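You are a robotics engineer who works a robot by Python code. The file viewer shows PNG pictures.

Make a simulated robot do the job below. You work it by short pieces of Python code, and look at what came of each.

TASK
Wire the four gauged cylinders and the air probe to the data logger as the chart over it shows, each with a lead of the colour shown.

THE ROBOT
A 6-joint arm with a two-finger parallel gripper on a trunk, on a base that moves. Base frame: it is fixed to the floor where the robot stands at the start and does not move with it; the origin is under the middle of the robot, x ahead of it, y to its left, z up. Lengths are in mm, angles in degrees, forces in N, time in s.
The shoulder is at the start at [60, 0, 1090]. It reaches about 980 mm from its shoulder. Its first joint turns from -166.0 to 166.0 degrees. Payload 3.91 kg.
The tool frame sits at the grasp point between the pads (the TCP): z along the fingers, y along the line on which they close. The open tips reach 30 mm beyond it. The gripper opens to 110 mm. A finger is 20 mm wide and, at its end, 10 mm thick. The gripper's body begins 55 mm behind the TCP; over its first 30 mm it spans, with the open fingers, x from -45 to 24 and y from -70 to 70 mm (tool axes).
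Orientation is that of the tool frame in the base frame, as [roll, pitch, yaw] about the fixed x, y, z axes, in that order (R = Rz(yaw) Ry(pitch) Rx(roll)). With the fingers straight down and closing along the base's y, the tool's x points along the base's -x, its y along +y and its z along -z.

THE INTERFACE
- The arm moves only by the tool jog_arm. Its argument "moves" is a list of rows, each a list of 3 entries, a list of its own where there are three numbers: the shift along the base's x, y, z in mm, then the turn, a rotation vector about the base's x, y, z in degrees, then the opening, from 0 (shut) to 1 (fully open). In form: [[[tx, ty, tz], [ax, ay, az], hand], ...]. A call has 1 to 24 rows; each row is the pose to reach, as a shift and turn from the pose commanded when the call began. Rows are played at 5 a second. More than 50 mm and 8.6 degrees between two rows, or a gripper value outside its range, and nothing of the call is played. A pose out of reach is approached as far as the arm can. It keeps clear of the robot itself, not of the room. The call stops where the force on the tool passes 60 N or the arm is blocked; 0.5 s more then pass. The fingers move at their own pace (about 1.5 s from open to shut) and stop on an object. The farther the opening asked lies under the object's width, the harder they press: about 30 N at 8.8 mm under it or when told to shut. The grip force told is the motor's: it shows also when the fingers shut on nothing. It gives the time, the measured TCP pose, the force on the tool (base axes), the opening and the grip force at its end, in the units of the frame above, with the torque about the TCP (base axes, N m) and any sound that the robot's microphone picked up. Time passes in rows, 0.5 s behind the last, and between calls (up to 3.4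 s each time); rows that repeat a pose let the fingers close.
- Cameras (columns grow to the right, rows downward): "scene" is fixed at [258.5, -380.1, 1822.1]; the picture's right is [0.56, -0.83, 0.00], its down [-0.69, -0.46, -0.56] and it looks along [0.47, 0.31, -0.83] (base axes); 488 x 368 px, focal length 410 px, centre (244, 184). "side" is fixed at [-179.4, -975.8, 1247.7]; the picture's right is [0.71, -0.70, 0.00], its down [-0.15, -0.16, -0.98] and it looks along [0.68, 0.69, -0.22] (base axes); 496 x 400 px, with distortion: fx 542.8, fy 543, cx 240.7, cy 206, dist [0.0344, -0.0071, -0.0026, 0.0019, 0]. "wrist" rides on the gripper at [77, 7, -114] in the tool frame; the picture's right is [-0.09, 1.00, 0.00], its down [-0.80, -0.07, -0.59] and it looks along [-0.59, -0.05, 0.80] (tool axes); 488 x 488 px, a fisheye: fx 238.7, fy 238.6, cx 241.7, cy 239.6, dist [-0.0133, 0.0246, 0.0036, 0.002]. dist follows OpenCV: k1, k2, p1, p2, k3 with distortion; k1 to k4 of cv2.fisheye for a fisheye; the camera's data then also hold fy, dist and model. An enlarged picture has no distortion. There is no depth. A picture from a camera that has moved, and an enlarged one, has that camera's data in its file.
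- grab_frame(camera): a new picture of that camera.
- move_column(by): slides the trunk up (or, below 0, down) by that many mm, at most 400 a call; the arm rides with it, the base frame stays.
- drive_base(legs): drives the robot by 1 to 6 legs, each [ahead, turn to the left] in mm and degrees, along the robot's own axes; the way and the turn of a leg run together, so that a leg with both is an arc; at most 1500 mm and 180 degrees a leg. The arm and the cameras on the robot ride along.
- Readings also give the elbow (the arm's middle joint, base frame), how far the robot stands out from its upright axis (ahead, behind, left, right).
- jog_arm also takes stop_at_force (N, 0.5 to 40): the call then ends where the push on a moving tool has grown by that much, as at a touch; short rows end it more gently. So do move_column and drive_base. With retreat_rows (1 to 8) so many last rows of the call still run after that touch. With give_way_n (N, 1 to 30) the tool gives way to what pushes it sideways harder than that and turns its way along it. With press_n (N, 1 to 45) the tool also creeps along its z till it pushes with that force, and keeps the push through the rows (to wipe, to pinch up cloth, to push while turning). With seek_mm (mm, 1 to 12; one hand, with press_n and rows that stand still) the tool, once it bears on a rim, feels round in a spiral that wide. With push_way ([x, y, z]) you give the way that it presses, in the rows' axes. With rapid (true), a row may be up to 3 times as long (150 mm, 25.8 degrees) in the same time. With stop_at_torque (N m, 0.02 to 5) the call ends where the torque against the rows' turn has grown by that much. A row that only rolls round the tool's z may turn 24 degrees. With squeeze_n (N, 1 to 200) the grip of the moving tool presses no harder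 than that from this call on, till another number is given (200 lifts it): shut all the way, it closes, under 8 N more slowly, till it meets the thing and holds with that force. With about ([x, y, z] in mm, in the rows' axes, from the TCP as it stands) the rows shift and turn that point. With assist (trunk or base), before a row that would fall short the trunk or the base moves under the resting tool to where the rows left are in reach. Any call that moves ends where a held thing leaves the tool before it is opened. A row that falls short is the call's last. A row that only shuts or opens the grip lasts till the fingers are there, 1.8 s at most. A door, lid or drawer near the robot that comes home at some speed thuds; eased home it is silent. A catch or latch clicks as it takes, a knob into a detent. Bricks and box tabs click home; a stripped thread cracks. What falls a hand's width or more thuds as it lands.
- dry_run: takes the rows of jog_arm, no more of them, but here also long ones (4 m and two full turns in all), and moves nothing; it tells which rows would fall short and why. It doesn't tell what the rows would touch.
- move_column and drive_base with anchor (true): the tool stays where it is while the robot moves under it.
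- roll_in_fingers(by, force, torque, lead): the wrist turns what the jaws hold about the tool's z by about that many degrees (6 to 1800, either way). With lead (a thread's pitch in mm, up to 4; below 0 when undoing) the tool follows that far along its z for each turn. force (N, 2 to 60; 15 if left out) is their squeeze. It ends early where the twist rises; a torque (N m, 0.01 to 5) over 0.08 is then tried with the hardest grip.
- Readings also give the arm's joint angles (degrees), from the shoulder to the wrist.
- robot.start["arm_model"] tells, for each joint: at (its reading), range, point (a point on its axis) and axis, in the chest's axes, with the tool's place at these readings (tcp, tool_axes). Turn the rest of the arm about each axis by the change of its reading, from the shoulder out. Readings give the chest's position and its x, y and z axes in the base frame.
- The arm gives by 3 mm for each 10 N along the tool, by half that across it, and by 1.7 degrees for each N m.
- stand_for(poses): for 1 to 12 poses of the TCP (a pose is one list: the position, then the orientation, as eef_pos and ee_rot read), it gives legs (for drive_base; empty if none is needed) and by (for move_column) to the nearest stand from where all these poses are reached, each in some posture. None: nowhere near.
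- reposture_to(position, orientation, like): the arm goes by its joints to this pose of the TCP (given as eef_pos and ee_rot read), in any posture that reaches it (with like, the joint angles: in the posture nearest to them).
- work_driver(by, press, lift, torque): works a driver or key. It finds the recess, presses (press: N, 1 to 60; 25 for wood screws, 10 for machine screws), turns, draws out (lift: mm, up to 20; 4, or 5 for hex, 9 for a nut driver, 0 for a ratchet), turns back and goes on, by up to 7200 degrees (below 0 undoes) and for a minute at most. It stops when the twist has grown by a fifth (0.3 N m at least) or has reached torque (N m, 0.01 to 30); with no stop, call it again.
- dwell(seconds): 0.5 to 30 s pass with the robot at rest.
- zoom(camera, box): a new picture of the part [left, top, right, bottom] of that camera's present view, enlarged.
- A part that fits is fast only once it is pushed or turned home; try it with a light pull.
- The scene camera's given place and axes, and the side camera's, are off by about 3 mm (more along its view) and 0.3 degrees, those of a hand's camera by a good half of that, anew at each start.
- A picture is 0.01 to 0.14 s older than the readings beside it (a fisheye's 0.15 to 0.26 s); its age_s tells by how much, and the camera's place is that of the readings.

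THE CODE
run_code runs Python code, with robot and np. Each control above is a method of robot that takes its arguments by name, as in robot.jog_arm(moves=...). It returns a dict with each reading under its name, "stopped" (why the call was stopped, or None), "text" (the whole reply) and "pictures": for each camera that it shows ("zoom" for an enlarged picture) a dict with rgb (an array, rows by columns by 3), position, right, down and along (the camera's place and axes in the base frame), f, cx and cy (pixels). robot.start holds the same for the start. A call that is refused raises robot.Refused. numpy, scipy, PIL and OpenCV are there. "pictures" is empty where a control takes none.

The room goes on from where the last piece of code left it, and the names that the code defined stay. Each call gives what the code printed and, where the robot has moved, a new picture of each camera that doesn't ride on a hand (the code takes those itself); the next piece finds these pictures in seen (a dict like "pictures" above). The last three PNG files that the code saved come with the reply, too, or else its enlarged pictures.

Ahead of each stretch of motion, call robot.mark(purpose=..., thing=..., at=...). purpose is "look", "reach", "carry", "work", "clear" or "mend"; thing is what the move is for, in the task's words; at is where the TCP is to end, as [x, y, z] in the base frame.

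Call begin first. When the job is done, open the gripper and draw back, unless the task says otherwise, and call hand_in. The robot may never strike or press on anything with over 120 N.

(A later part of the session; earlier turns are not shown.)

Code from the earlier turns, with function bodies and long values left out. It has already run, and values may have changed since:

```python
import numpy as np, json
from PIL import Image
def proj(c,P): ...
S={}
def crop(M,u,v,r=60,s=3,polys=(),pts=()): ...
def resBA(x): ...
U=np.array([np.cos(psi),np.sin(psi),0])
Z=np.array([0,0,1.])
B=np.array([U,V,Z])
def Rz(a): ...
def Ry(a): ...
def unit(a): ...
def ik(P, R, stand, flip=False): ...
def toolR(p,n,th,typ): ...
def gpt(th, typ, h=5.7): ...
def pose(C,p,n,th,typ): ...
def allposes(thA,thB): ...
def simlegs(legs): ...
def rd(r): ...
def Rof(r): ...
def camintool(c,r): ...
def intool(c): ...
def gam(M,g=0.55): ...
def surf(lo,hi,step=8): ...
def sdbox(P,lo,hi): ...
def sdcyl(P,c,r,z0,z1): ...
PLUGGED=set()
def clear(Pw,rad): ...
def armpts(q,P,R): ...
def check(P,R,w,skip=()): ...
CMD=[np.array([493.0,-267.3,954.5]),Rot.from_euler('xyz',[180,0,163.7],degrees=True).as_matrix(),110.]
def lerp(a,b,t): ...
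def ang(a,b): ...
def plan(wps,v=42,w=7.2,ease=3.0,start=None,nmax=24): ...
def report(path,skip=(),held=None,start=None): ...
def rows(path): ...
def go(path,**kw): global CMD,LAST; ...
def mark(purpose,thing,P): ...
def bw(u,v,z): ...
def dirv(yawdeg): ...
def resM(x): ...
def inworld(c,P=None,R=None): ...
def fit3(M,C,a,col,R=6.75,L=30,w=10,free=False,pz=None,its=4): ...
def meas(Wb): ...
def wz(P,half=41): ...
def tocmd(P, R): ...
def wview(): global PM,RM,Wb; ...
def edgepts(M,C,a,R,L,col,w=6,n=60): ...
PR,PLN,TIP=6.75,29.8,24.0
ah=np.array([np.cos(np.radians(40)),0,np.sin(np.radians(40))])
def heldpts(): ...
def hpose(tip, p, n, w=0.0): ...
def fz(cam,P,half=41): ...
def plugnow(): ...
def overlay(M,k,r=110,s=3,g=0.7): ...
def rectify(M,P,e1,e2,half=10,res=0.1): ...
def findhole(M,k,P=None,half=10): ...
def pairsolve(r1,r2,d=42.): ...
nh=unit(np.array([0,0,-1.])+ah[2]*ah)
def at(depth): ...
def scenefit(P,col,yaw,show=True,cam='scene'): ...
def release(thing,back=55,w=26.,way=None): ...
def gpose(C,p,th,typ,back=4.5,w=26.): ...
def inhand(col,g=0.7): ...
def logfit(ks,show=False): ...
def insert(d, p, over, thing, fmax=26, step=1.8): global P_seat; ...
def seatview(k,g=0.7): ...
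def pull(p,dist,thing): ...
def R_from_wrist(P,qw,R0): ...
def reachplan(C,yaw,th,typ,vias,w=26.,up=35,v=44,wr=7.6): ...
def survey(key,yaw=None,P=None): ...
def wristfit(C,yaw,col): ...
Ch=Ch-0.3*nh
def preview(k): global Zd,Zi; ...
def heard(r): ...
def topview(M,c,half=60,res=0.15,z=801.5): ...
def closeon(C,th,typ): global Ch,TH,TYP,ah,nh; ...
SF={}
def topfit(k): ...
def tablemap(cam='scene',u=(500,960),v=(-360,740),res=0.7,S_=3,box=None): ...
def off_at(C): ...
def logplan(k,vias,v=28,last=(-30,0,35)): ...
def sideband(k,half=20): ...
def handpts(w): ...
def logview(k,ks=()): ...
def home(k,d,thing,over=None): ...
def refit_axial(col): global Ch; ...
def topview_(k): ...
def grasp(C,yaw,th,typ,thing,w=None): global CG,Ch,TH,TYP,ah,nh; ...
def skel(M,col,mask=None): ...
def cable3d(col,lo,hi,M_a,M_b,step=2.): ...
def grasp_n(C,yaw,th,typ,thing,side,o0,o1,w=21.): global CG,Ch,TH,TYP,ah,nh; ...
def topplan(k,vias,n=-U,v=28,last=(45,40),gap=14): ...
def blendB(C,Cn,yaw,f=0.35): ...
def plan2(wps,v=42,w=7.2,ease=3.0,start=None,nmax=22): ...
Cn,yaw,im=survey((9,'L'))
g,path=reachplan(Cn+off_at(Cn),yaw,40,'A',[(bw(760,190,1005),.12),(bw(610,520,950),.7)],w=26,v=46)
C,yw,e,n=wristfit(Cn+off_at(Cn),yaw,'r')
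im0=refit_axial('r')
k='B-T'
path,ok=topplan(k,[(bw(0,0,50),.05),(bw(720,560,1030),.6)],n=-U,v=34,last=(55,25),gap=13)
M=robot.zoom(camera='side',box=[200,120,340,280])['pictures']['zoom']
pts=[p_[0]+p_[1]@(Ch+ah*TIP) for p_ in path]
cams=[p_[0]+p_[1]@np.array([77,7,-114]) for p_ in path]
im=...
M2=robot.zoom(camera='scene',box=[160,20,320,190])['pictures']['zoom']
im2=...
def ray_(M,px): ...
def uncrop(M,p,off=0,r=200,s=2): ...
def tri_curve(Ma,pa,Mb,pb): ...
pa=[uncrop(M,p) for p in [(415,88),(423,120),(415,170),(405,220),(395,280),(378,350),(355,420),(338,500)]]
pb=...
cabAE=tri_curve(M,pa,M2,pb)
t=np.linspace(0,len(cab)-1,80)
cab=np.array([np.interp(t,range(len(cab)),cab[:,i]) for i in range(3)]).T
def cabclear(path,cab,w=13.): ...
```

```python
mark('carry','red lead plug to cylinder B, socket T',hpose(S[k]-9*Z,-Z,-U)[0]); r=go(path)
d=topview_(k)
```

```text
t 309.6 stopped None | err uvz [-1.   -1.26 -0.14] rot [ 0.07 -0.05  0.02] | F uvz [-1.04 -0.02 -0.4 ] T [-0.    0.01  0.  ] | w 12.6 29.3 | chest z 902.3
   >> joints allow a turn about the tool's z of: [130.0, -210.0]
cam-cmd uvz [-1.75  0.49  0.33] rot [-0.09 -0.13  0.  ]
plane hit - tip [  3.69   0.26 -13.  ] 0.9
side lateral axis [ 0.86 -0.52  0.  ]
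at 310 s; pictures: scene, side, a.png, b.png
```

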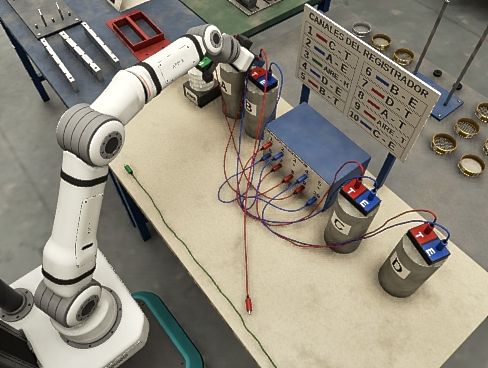

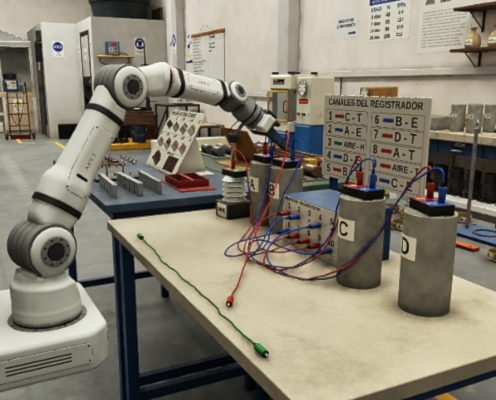

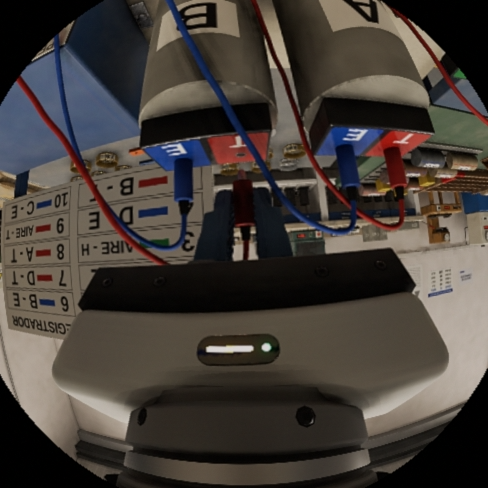

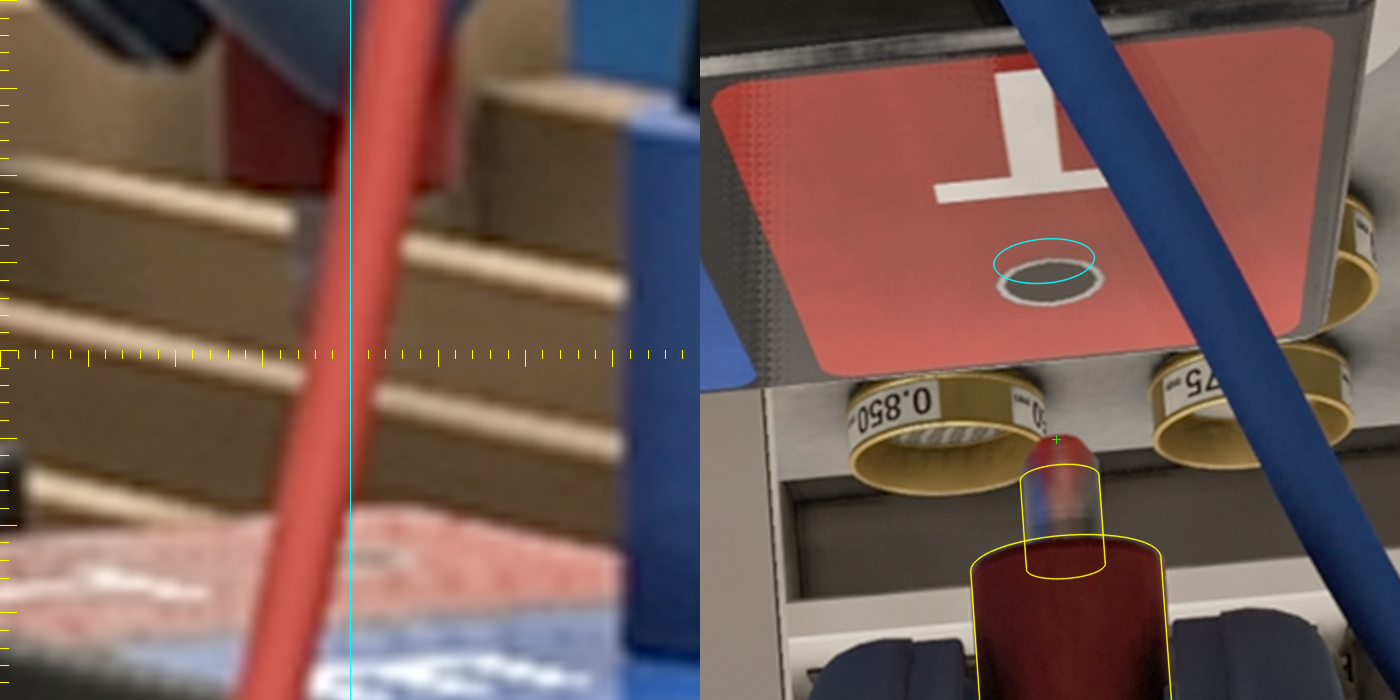

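```python
ok=home(k,bw(1.7,0.3,-12.3),'red lead plug in cylinder B, socket T')
if ok:
    PLUGGED.add(k); release('plug in cylinder B, socket T')
    im,MM=tablemap(); Image.fromarray(im.astype(np.uint8)).save('map.png')
```

```text
t 313.2 stopped None | err uvz [-2.31  0.14 10.36] rot [ 0.32 -1.55  0.23] | F uvz [ 0.22 -0.03 14.3 ] T [ 0.01 -0.4   0.02] | w 12.6 30.1 | chest z 901.3
   >> mean force: [0.9, 1.19, 14.87]
   >> joints allow a turn about the tool's z of: [130.0, -210.0]
   >> heard: snap
depth by reading 10.1
t 314.3 stopped None | err uvz [-0.63  0.16 -0.93] rot [0.07 0.15 0.02] | F uvz [-0.91  0.54 -4.3 ] T [-0.    0.07  0.01] | w 12.6 29.8 | chest z 901.3
   >> mean force: [-1.53, 0.28, -3.17]
   >> joints allow a turn about the tool's z of: [130.0, -210.0]
pull 3.2 N depth by reading 9.3
cam-cmd uvz [-0.02 -0.23 -0.66] rot [-0.06  0.16  0.01]
HOME
t 316.4 stopped None | err uvz [ 0.35  0.06 -0.27] rot [-0.31 -0.05 -0.04] | F uvz [-0.04 -0.54  0.6 ] T [-0.01  0.02  0.01] | w 25.4 0.1 | chest z 901.4
   >> joints allow a turn about the tool's z of: [130.0, -210.0]
at 317 s; pictures: scene, side, a.png, map.png
```

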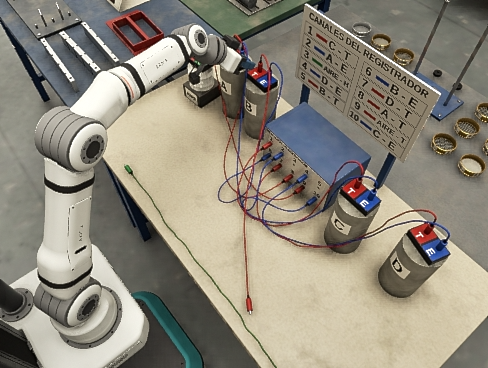

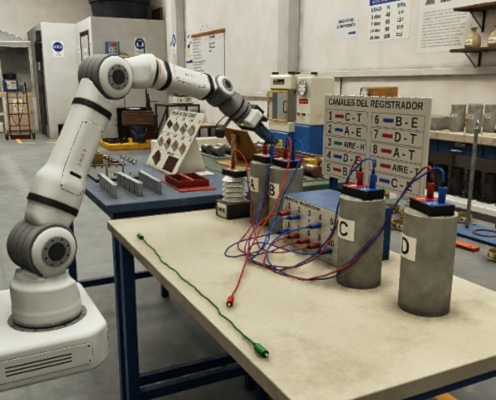

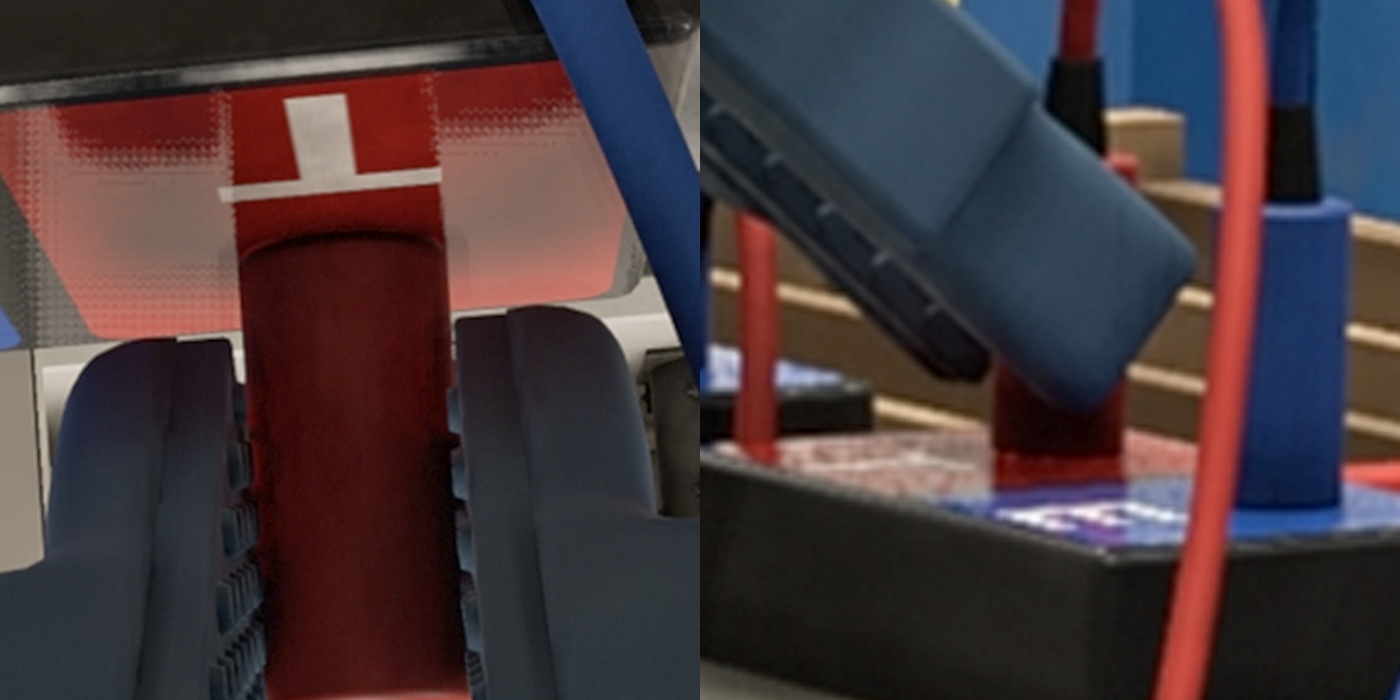

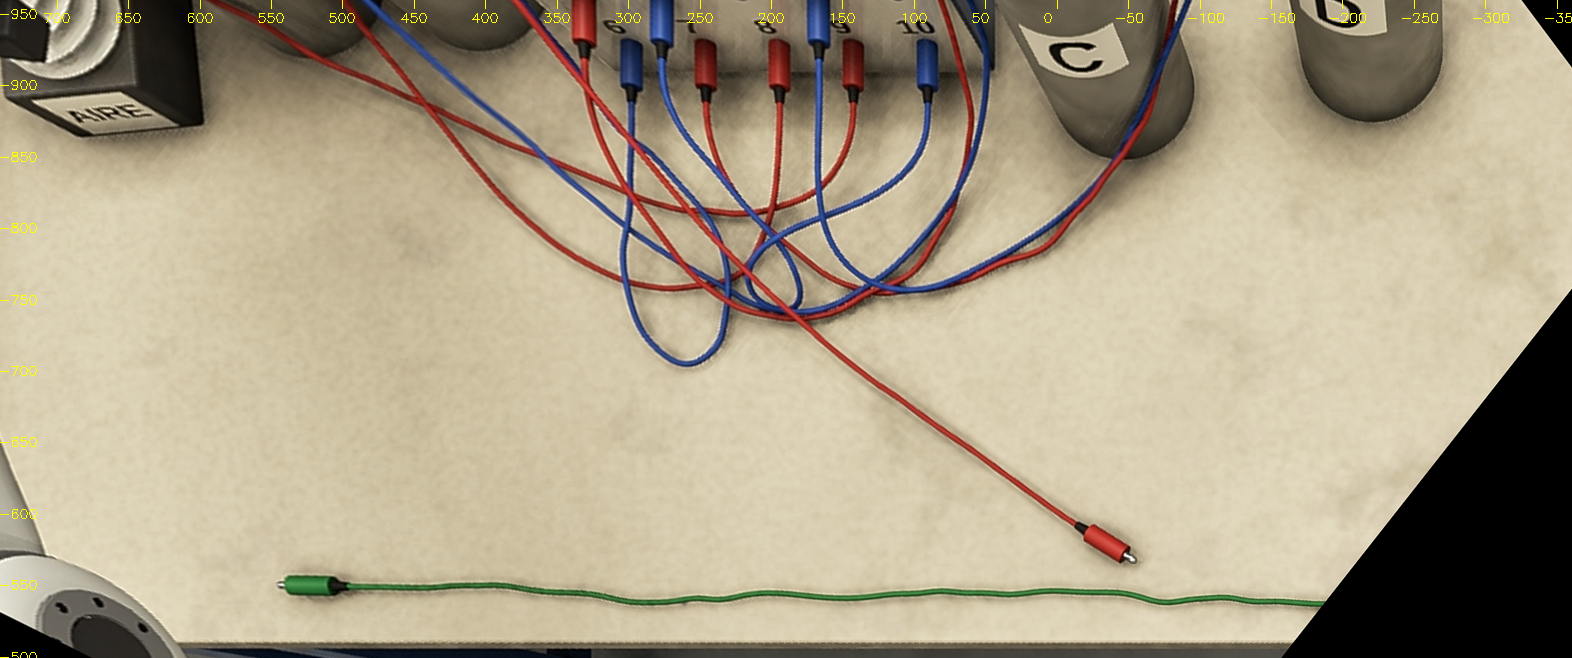

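```python
Cn,yaw,im=survey((9,'R'),-143.5,bw(579,-37,806.3))
Image.fromarray(np.asarray(im).astype(np.uint8)).save('a.png')
print(B@CMD[0], B@CMD[1])
g,path=reachplan(Cn+off_at(Cn),yaw,35,'B',[(bw(850,390,1115),.1),(bw(660,130,1000),.62)],w=24,v=46)
print(report(path))
for p_ in path: print(np.round(B@p_[0]), np.round(B@p_[1][:,2],2), np.round(B@(p_[0]+p_[1]@np.array([77,7,-114]))))
print(B@g[0],B@g[1])
```

```text
scene plug [579.11 -35.55 806.3 ] yaw -140.2 e 0.26 55
 moved [ 3.85 28.36  0.38]
[ 921.33  428.55 1090.67] [[-0.64 -0.    0.77]
 [ 0.    1.    0.  ]
 [-0.77  0.   -0.64]]
rows 21 step 47 mm 7.9 deg dq max [3. 5. 0. 6. 1. 2. 6.] 
 qmin [-21.  -4.   0.  79. -40.  35.  41.] qmax [ 20.  22.   0. 123. -31.  60. 130.] 
 clearance {'table': (34.5, 21), 'plugB-T': (37.7, 1), 'B': (50.7, 2), 'logger': (155.9, 6)}
True
[ 911.  423. 1094.] [ 0.76 -0.   -0.65] [ 774.  432. 1109.]
[ 887.  409. 1102.] [ 0.76 -0.02 -0.66] [ 751.  424. 1119.]
[ 853.  381. 1102.] [ 0.73 -0.06 -0.68] [ 719.  407. 1124.]
[ 822.  346. 1092.] [ 0.69 -0.11 -0.71] [ 693.  388. 1121.]
[ 794.  312. 1080.] [ 0.65 -0.17 -0.74] [ 673.  368. 1114.]
[ 769.  279. 1066.] [ 0.61 -0.22 -0.76] [ 657.  349. 1106.]
[ 746.  247. 1052.] [ 0.55 -0.28 -0.79] [ 645.  329. 1097.]
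[ 724.  217. 1037.] [ 0.5  -0.33 -0.8 ] [ 636.  311. 1087.]
[ 704.  188. 1023.] [ 0.43 -0.37 -0.82] [ 630.  292. 1075.]
[ 686.  161. 1007.] [ 0.37 -0.41 -0.83] [ 628.  273. 1063.]
[670. 135. 991.] [ 0.29 -0.45 -0.84] [ 628.  253. 1049.]
[655. 111. 975.] [ 0.21 -0.48 -0.85] [ 631.  232. 1034.]
[642.  87. 957.] [ 0.12 -0.5  -0.86] [ 636.  211. 1017.]
[630.  65. 938.] [ 0.03 -0.51 -0.86] [643. 188. 997.]
[620.  43. 918.] [-0.06 -0.51 -0.86] [650. 164. 976.]
[609.  21. 897.] [-0.16 -0.51 -0.85] [657. 137. 953.]
[601.   2. 880.] [-0.24 -0.5  -0.83] [663. 113. 932.]
[595. -10. 869.] [-0.29 -0.49 -0.82] [666.  97. 919.]
[594. -14. 865.] [-0.3  -0.48 -0.82] [667.  92. 915.]
[593. -14. 864.] [-0.3  -0.48 -0.82] [667.  91. 914.]
[593. -14. 864.] [-0.3  -0.48 -0.82] [667.  91. 914.]
[588.94 -21.   829.41] [[ 0.44  0.85 -0.3 ]
 [ 0.7  -0.53 -0.48]
 [-0.57  0.   -0.82]]
at 317 s; pictures: a.png
```

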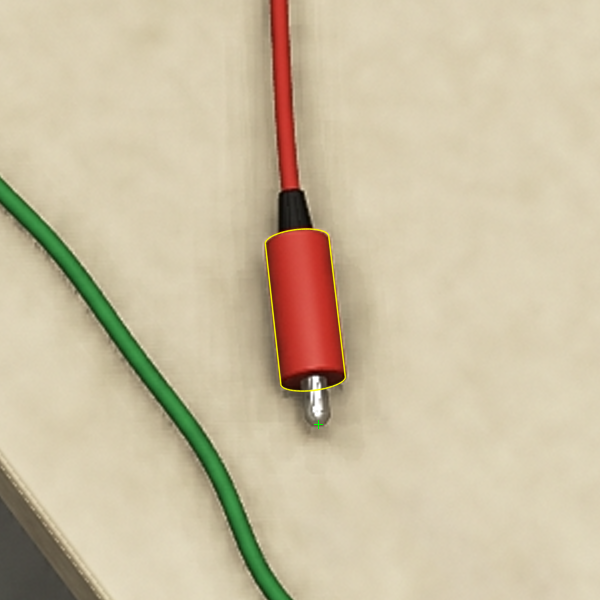

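```python
g,path=reachplan(Cn+off_at(Cn),yaw,35,'B',[(bw(850,400,1115),.1),(bw(660,130,1000),.62)],w=24,v=46)
if report(path):
    mark('reach','free plug of the red lead from B-T',g[0]); go(path)
    C,yw,e,n=wristfit(Cn+off_at(Cn),yaw,'r')
```

```text
rows 21 step 47 mm 7.9 deg dq max [3. 5. 0. 6. 1. 2. 6.] 
 qmin [-21.  -4.   0.  79. -40.  35.  41.] qmax [ 20.  22.   0. 123. -31.  60. 130.] 
 clearance {'table': (34.5, 21), 'plugB-T': (38.2, 1), 'B': (51.1, 2), 'logger': (156.5, 6)}
t 320.9 stopped None | err uvz [-0.59  0.8   0.59] rot [-0.25  0.13  0.06] | F uvz [-0.47  1.11  0.2 ] T [-0.    0.01  0.01] | w 24.7 0.0 | chest z 901.4
   >> joints allow a turn about the tool's z of: [40.0, -300.0]
cam-cmd uvz [0.56 1.17 0.25] rot [-0.08  0.2   0.13]
wrist plug [580.39 -33.87 806.3 ] diff [0.05 0.79 0.  ] yaw -140.2 e 0.28 n 52
at 321 s; pictures: scene, side, a.png
```

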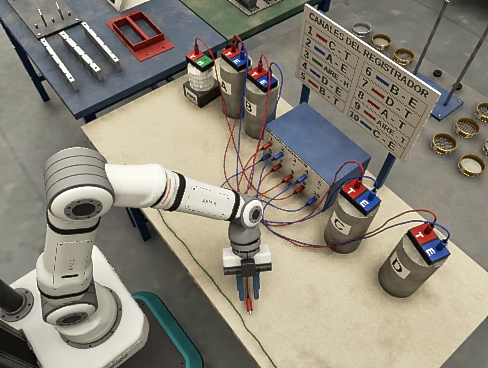

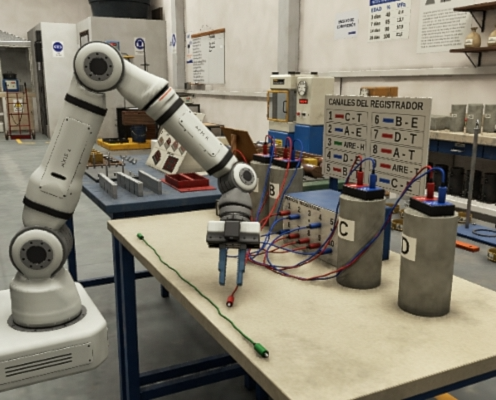

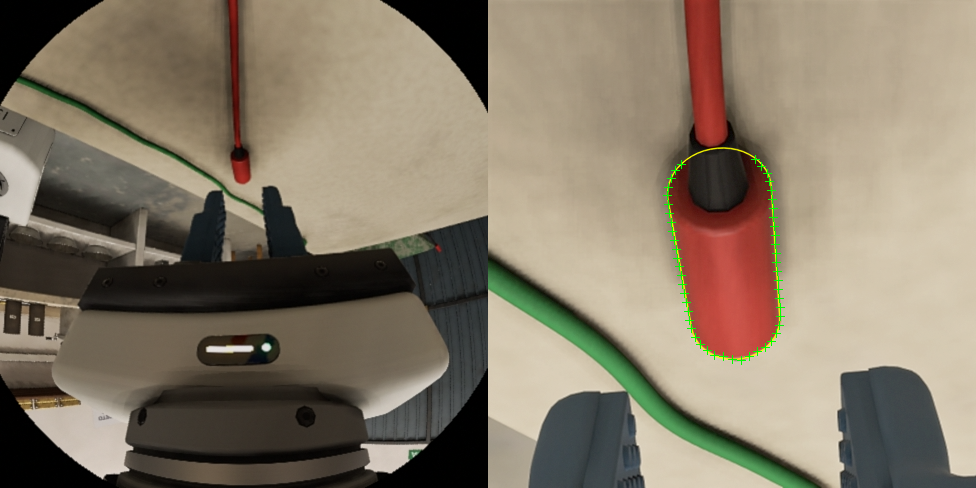

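```python
C=blendB(C,Cn+off_at(Cn),yw)
r=grasp(C,yw,35,'B','free plug of the red lead from B-T')
Zh,im=inhand('r'); Image.fromarray(im).save('a.png')
k=5
path,ok=logplan(k,[(bw(0,0,45),.06),(bw(690,60,950),.62)],last=(-28,6,20),v=28)
print(ok)
for p_ in path: print(np.round(B@p_[0]), np.round(B@(p_[0]+p_[1]@Ch)), np.round(B@p_[1]@ah,2), np.round(B@(p_[0]+p_[1]@np.array([77,7,-114]))))
M=robot.zoom(camera='side',box=[250,145,400,295])['pictures']['zoom']
pts=[p_[0]+p_[1]@(Ch+ah*TIP) for p_ in path]
im=crop(M,M['rgb'].shape[1]/2,M['rgb'].shape[0]/2,r=200,s=2,pts=[(proj(M,t)[0],(255,255,0)) for t in pts])
M2=robot.zoom(camera='scene',box=[240,130,400,280])['pictures']['zoom']
im2=crop(M2,M2['rgb'].shape[1]/2,M2['rgb'].shape[0]/2,r=200,s=2,pts=[(proj(M2,t)[0],(255,255,0)) for t in pts])
Image.fromarray(np.hstack([im,im2])).save('b.png')
```

```text
t 322.7 stopped None | err uvz [0.43 1.22 0.59] rot [-0.25  0.13  0.17] | F uvz [0.57 0.19 1.2 ] T [0.01 0.   0.  ] | w 12.6 29.5 | chest z 901.4
   >> mean force: [-0.12, 0.26, 0.32]
   >> joints allow a turn about the tool's z of: [40.0, -300.0]
cam-cmd uvz [2.12 2.08 0.73] rot [-0.21  0.37  0.1 ]
rows 23 step 26 mm 7.4 deg dq max [ 1.  3.  0.  3.  4.  2. 10.] 
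 qmin [ 18.   4.   0. 103. -43.  23. -35.] qmax [ 22.  21.   0. 123.  24.  55. 133.] 
 clearance {'held/logger': (16.6, 23), 'logger': (31.4, 23), 'plug4': (31.6, 20), 'held/plug4': (39.7, 19)}
True
[589. -21. 837.] [581. -34. 813.] [-0.52 -0.85 -0.02] [661.  85. 888.]
[590. -20. 854.] [583. -33. 829.] [-0.49 -0.87 -0.05] [656.  87. 910.]
[596. -14. 872.] [592. -27. 846.] [-0.4  -0.91 -0.12] [651.  95. 936.]
[606.  -7. 883.] [603. -18. 857.] [-0.29 -0.94 -0.18] [646. 104. 954.]
[615.   0. 892.] [614. -10. 866.] [-0.17 -0.96 -0.23] [641. 112. 969.]
[625.   8. 901.] [625.  -1. 874.] [-0.05 -0.96 -0.26] [636. 119. 982.]
[635.  16. 909.] [636.   8. 881.] [ 0.08 -0.95 -0.29] [631. 124. 993.]
[645.  24. 916.] [648.  16. 888.] [ 0.2  -0.93 -0.31] [ 625.  129. 1003.]
[655.  31. 923.] [660.  25. 895.] [ 0.32 -0.89 -0.32] [ 621.  132. 1010.]
[667.  39. 929.] [673.  33. 901.] [ 0.44 -0.84 -0.31] [ 618.  134. 1016.]
[679.  46. 934.] [687.  41. 907.] [ 0.55 -0.78 -0.29] [ 616.  134. 1019.]
[693.  52. 938.] [702.  48. 911.] [ 0.65 -0.71 -0.27] [ 617.  133. 1021.]
[708.  59. 941.] [718.  56. 915.] [ 0.74 -0.62 -0.24] [ 620.  130. 1020.]
[725.  65. 943.] [736.  62. 917.] [ 0.82 -0.53 -0.2 ] [ 627.  126. 1018.]
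[744.  70. 943.] [756.  68. 918.] [ 0.89 -0.43 -0.16] [ 637.  121. 1013.]
[766.  74. 941.] [779.  73. 916.] [ 0.94 -0.33 -0.12] [ 651.  115. 1006.]
[789.  79. 938.] [804.  78. 913.] [ 0.97 -0.22 -0.07] [668. 108. 997.]
[814.  82. 934.] [830.  82. 909.] [ 0.99 -0.11 -0.03] [688. 100. 987.]
[837.  83. 926.] [853.  83. 902.] [ 1.   -0.03 -0.  ] [709.  93. 976.]
[849.  81. 918.] [865.  81. 894.] [ 1.   -0.01  0.  ] [721.  88. 967.]
[853.  80. 915.] [869.  80. 891.] [1. 0. 0.] [724.  87. 964.]
[854.  80. 915.] [870.  80. 891.] [1. 0. 0.] [725.  87. 964.]
[854.  80. 915.] [870.  80. 891.] [1. 0. 0.] [725.  87. 963.]
at 323 s; pictures: scene, side, a.png, b.png
```

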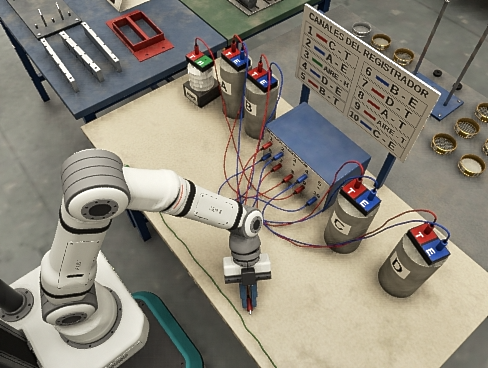

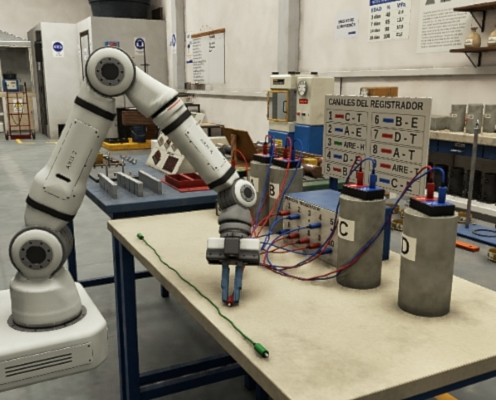

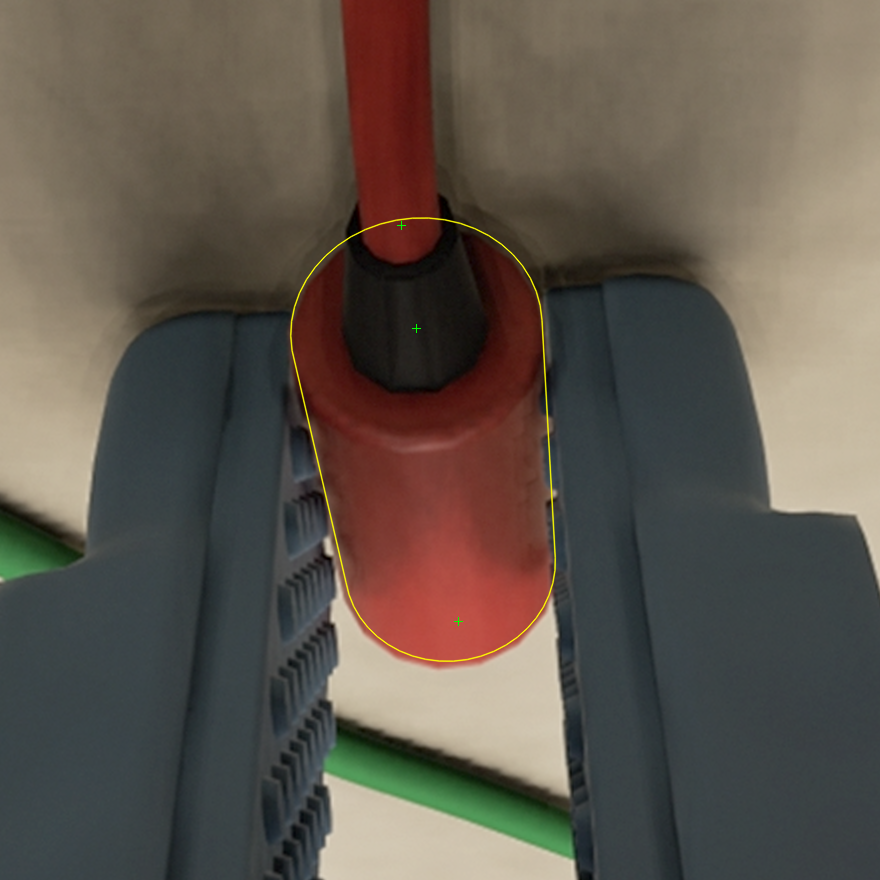

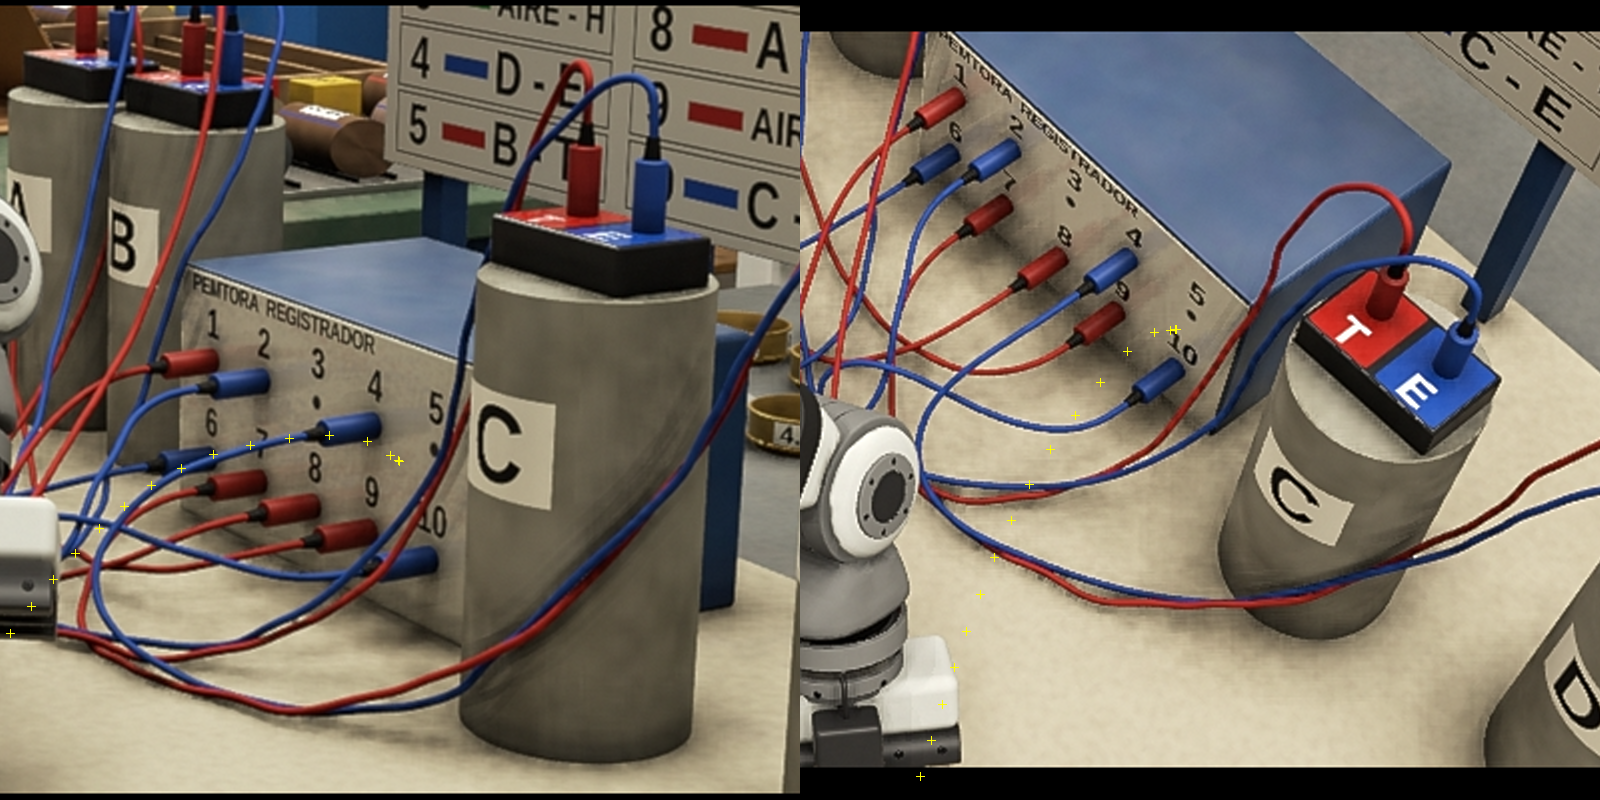

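```python
Ch=Ch+nh*0.3
def cable3d(pa,pb):
    c=tri_curve(M,[uncrop(M,p) for p in pa],M2,[uncrop(M2,p,800) for p in pb])
    for e,P in c: print(round(e,1),np.round(B@P),end='; ')
    print(); cab=np.array([P for e,P in c]); t=np.linspace(0,len(cab)-1,80); return np.array([np.interp(t,range(len(cab)),cab[:,i]) for i in range(3)]).T
cR=cable3d([(560,72),(535,125),(520,165),(465,410),(445,465),(415,520),(375,578),(300,620)],[(1370,188),(1320,193),(1283,238),(1270,285),(1245,325),(1205,385),(1160,445),(1100,478),(1020,496)])
cB=cable3d([(600,85),(550,135),(515,185),(490,245),(467,320),(455,400),(437,465),(395,535),(330,590)],[(1440,262),(1380,260),(1330,275),(1285,318),(1255,358),(1230,408),(1180,445),(1110,476),(1030,485)])
path,ok=logplan(k,[(bw(0,0,45),.06),(bw(690,65,950),.62)],last=(-28,8,20),v=28)
fin=hpose(S[k]+9*U,U,Z)
pp=path+[fin,(fin[0],fin[1],26.)]
print(cabclear(pp,cR)); print(cabclear(pp,cB))
```

```text
7.2 [ 915.    6. 1081.]; 0.2 [ 920.   23. 1056.]; 0.1 [ 924.   38. 1035.]; 0.2 [906.  47. 922.]; 0.2 [897.  48. 896.]; 0.1 [881.  48. 872.]; 0.0 [859.  47. 848.]; 0.2 [826.  58. 829.]; 
0.1 [ 903.  -41. 1083.]; 0.2 [ 898.  -15. 1058.]; 0.2 [ 893.    1. 1034.]; 0.2 [ 887.    8. 1007.]; 0.0 [881.  15. 973.]; 0.0 [881.  21. 935.]; 0.1 [872.  20. 907.]; 0.2 [858.  31. 873.]; 0.1 [835.  47. 846.]; 
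rows 23 step 26 mm 7.4 deg dq max [ 1.  3.  0.  3.  4.  2. 10.] 
 qmin [ 17.   4.   0. 103. -43.  23. -35.] qmax [ 22.  21.   0. 123.  24.  55. 133.] 
 clearance {'held/logger': (16.6, 23), 'plug4': (30.9, 20), 'logger': (31.4, 23), 'held/plug4': (33.2, 19)}
[(150, 240), (164, 238), (185, 230), (184, 220), (184, 211), (186, 203), (184, 195), (175, 184), (166, 170), (156, 156), (146, 142), (137, 129), (128, 116), (119, 104), (110, 92), (98, 81), (83, 67), (61, 50), (40, 35), (26, 27), (22, 25), (21, 25), (21, 25), (15, 25), (9, 25)]
[(155, 247), (168, 244), (184, 235), (183, 225), (182, 215), (184, 207), (187, 198), (178, 186), (167, 171), (156, 156), (145, 142), (135, 127), (125, 113), (115, 99), (105, 86), (88, 72), (71, 61), (54, 54), (44, 52), (36, 47), (35, 45), (34, 44), (34, 44), (14, 48), (14, 48)]
at 323 s; pictures: none, as the robot has not moved
```

```python
mark('carry','red lead plug to logger channel 5',fin[0]); r=go(path)
d=logview(k,[3])
```

```text
t 327.4 stopped None | err uvz [-0.18  0.26  0.3 ] rot [-0.04 -0.35 -0.15] | F uvz [-0.22  0.03 -0.4 ] T [-0.02 -0.02  0.  ] | w 12.7 29.4 | chest z 901.4
   >> joints allow a turn about the tool's z of: [210.0, -130.0]
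cam-cmd uvz [-0.46  0.32 -0.29] rot [-0.16 -0.4  -0.22]
plane hit - tip [18.    0.3   0.02] 0.94
at 327 s; pictures: scene, side, a.png, b.png
```

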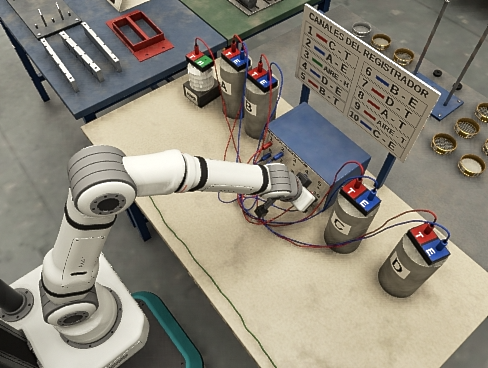

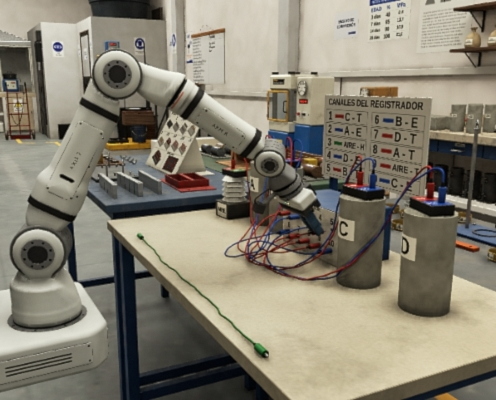

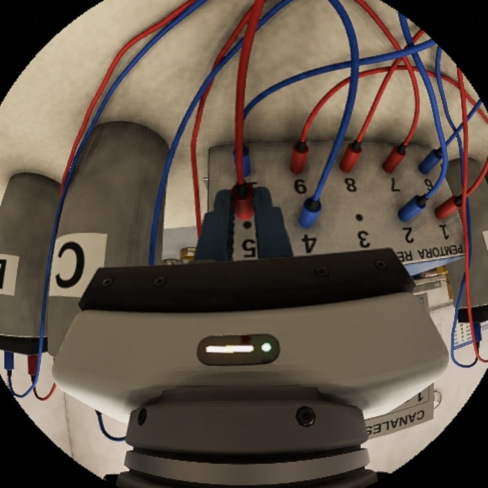

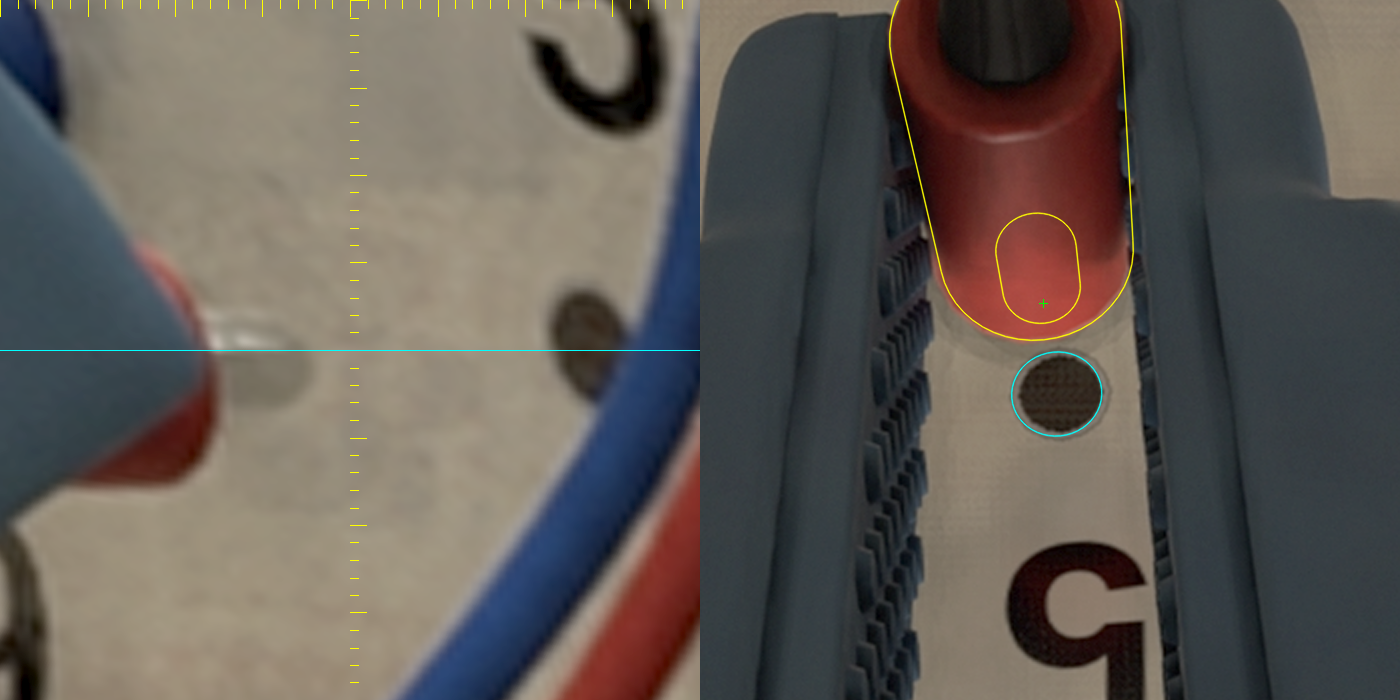

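```python
ok=home(k,bw(17.3,0.35,0.55),'red lead plug in logger channel 5',over=8.5)
if ok:
    PLUGGED.add(k); release('plug in logger channel 5',w=24.)
    im,MM=tablemap(); Image.fromarray(im.astype(np.uint8)).save('map.png')
```

```text
t 330.8 stopped None | err uvz [-8.16  0.84  0.55] rot [0.13 0.55 0.16] | F uvz [-17.79   1.69  -0.1 ] T [0.01 0.32 0.05] | w 12.6 29.8 | chest z 901.2
   >> mean force: [-17.19, 7.49, -0.21]
   >> joints allow a turn about the tool's z of: [200.0, -140.0]
   >> heard: snap
depth by reading 9.3
t 331.9 stopped None | err uvz [0.78 0.98 0.25] rot [-0.04 -0.35 -0.05] | F uvz [ 4.03  1.52 -0.4 ] T [ 0.02 -0.04  0.05] | w 12.6 29.9 | chest z 899.9
   >> mean force: [2.35, 0.12, 0.0]
   >> joints allow a turn about the tool's z of: [200.0, -140.0]
pull 2.2 N depth by reading 8.1
cam-cmd uvz [ 0.31  1.1  -0.94] rot [-0.12 -0.44  0.02]
CHECK
at 332 s; pictures: scene, side, a.png
```

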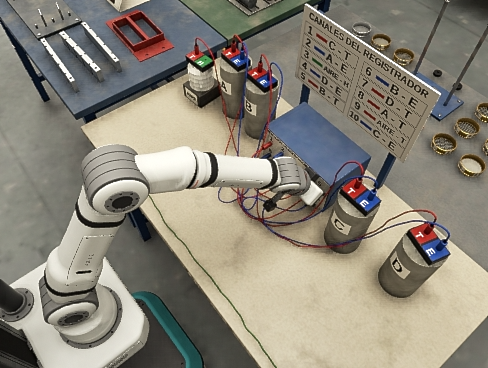

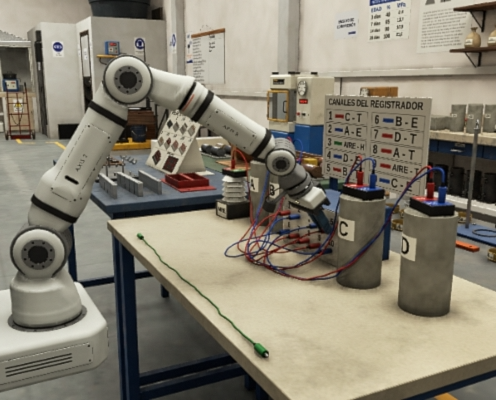

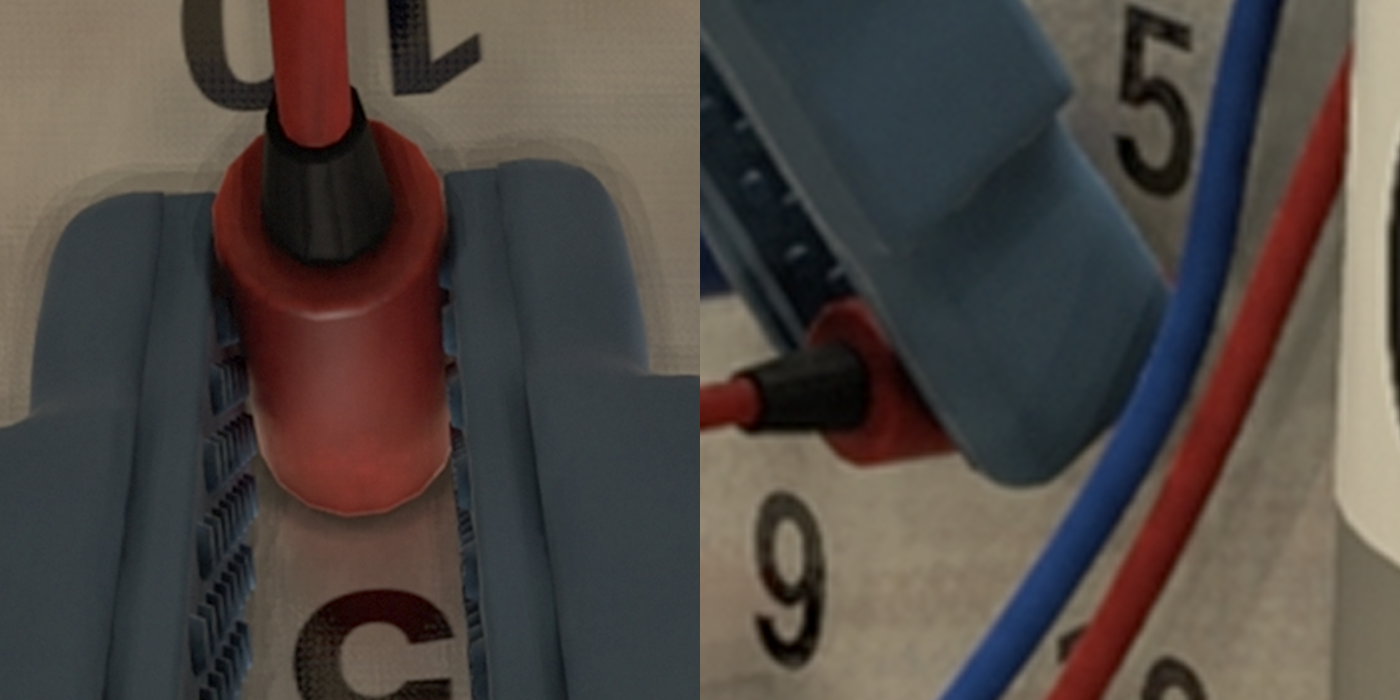

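```python
PLUGGED.add(k); release('plug in logger channel 5',w=24.)
Cn,yaw,im=survey((10,'L'))
Image.fromarray(np.asarray(im).astype(np.uint8)).save('a.png')
im,MM=tablemap(); Image.fromarray(im.astype(np.uint8)).save('map.png')
g,path=reachplan(Cn+off_at(Cn),yaw,40,'A',[(bw(765,125,1000),.12),(bw(600,380,950),.7)],w=26,v=44)
print(report(path))
for p_ in path: print(np.round(B@p_[0]), np.round(B@p_[1][:,2],2), np.round(B@(p_[0]+p_[1]@np.array([77,7,-114]))))
```

```text
t 333.8 stopped None | err uvz [-0.42  0.34  0.88] rot [-0.04 -0.45 -0.05] | F uvz [0.61 1.04 0.8 ] T [-0.    0.04 -0.01] | w 23.9 0.1 | chest z 899.9
   >> joints allow a turn about the tool's z of: [200.0, -140.0]
scene plug [498.76 427.29 806.3 ] yaw 73.3 e 0.24 13
 moved [-51.01 -91.56   0.38]
rows 21 step 40 mm 7.4 deg dq max [3. 5. 0. 5. 3. 1. 6.] 
 qmin [-10.  -8.   0. 101.  20.  29. -31.] qmax [ 18.  17.   0. 148.  62.  46.  51.] 
 clearance {'table': (34.7, 20), 'plug5': (38.8, 1), 'plug4': (101.1, 4), 'plug2': (132.7, 5)}
False
[838.  85. 964.] [ 0.58  0.01 -0.82] [ 709.   93. 1013.]
[817.  97. 974.] [ 0.58  0.03 -0.82] [ 689.  107. 1024.]
[786. 119. 986.] [ 0.58  0.06 -0.81] [ 658.  133. 1037.]
[758. 147. 989.] [ 0.57  0.11 -0.82] [ 633.  165. 1044.]
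[734. 177. 987.] [ 0.55  0.16 -0.82] [ 612.  196. 1048.]
[713. 207. 983.] [ 0.53  0.22 -0.82] [ 594.  226. 1051.]
[692. 238. 978.] [ 0.5   0.28 -0.82] [ 578.  255. 1054.]
[672. 269. 972.] [ 0.46  0.34 -0.82] [ 564.  283. 1056.]
[651. 298. 965.] [ 0.42  0.4  -0.82] [ 551.  308. 1058.]
[631. 324. 956.] [ 0.37  0.46 -0.81] [ 540.  330. 1059.]
[612. 347. 947.] [ 0.31  0.5  -0.81] [ 530.  349. 1058.]
[593. 366. 937.] [ 0.26  0.54 -0.8 ] [ 522.  364. 1055.]
[575. 379. 925.] [ 0.21  0.57 -0.8 ] [ 517.  374. 1050.]
[557. 388. 912.] [ 0.16  0.59 -0.79] [ 513.  381. 1042.]
[541. 394. 899.] [ 0.11  0.61 -0.79] [ 510.  385. 1033.]
[525. 398. 885.] [ 0.06  0.62 -0.78] [ 508.  387. 1021.]
[511. 401. 873.] [ 0.02  0.64 -0.77] [ 507.  388. 1010.]
[503. 403. 866.] [-0.    0.64 -0.77] [ 507.  389. 1003.]
[500. 404. 864.] [-0.01  0.64 -0.77] [ 507.  389. 1001.]
[500. 404. 864.] [-0.01  0.64 -0.76] [ 507.  389. 1000.]
[500. 404. 864.] [-0.01  0.64 -0.76] [ 507.  389. 1000.]
at 334 s; pictures: scene, side, a.png, map.png
```

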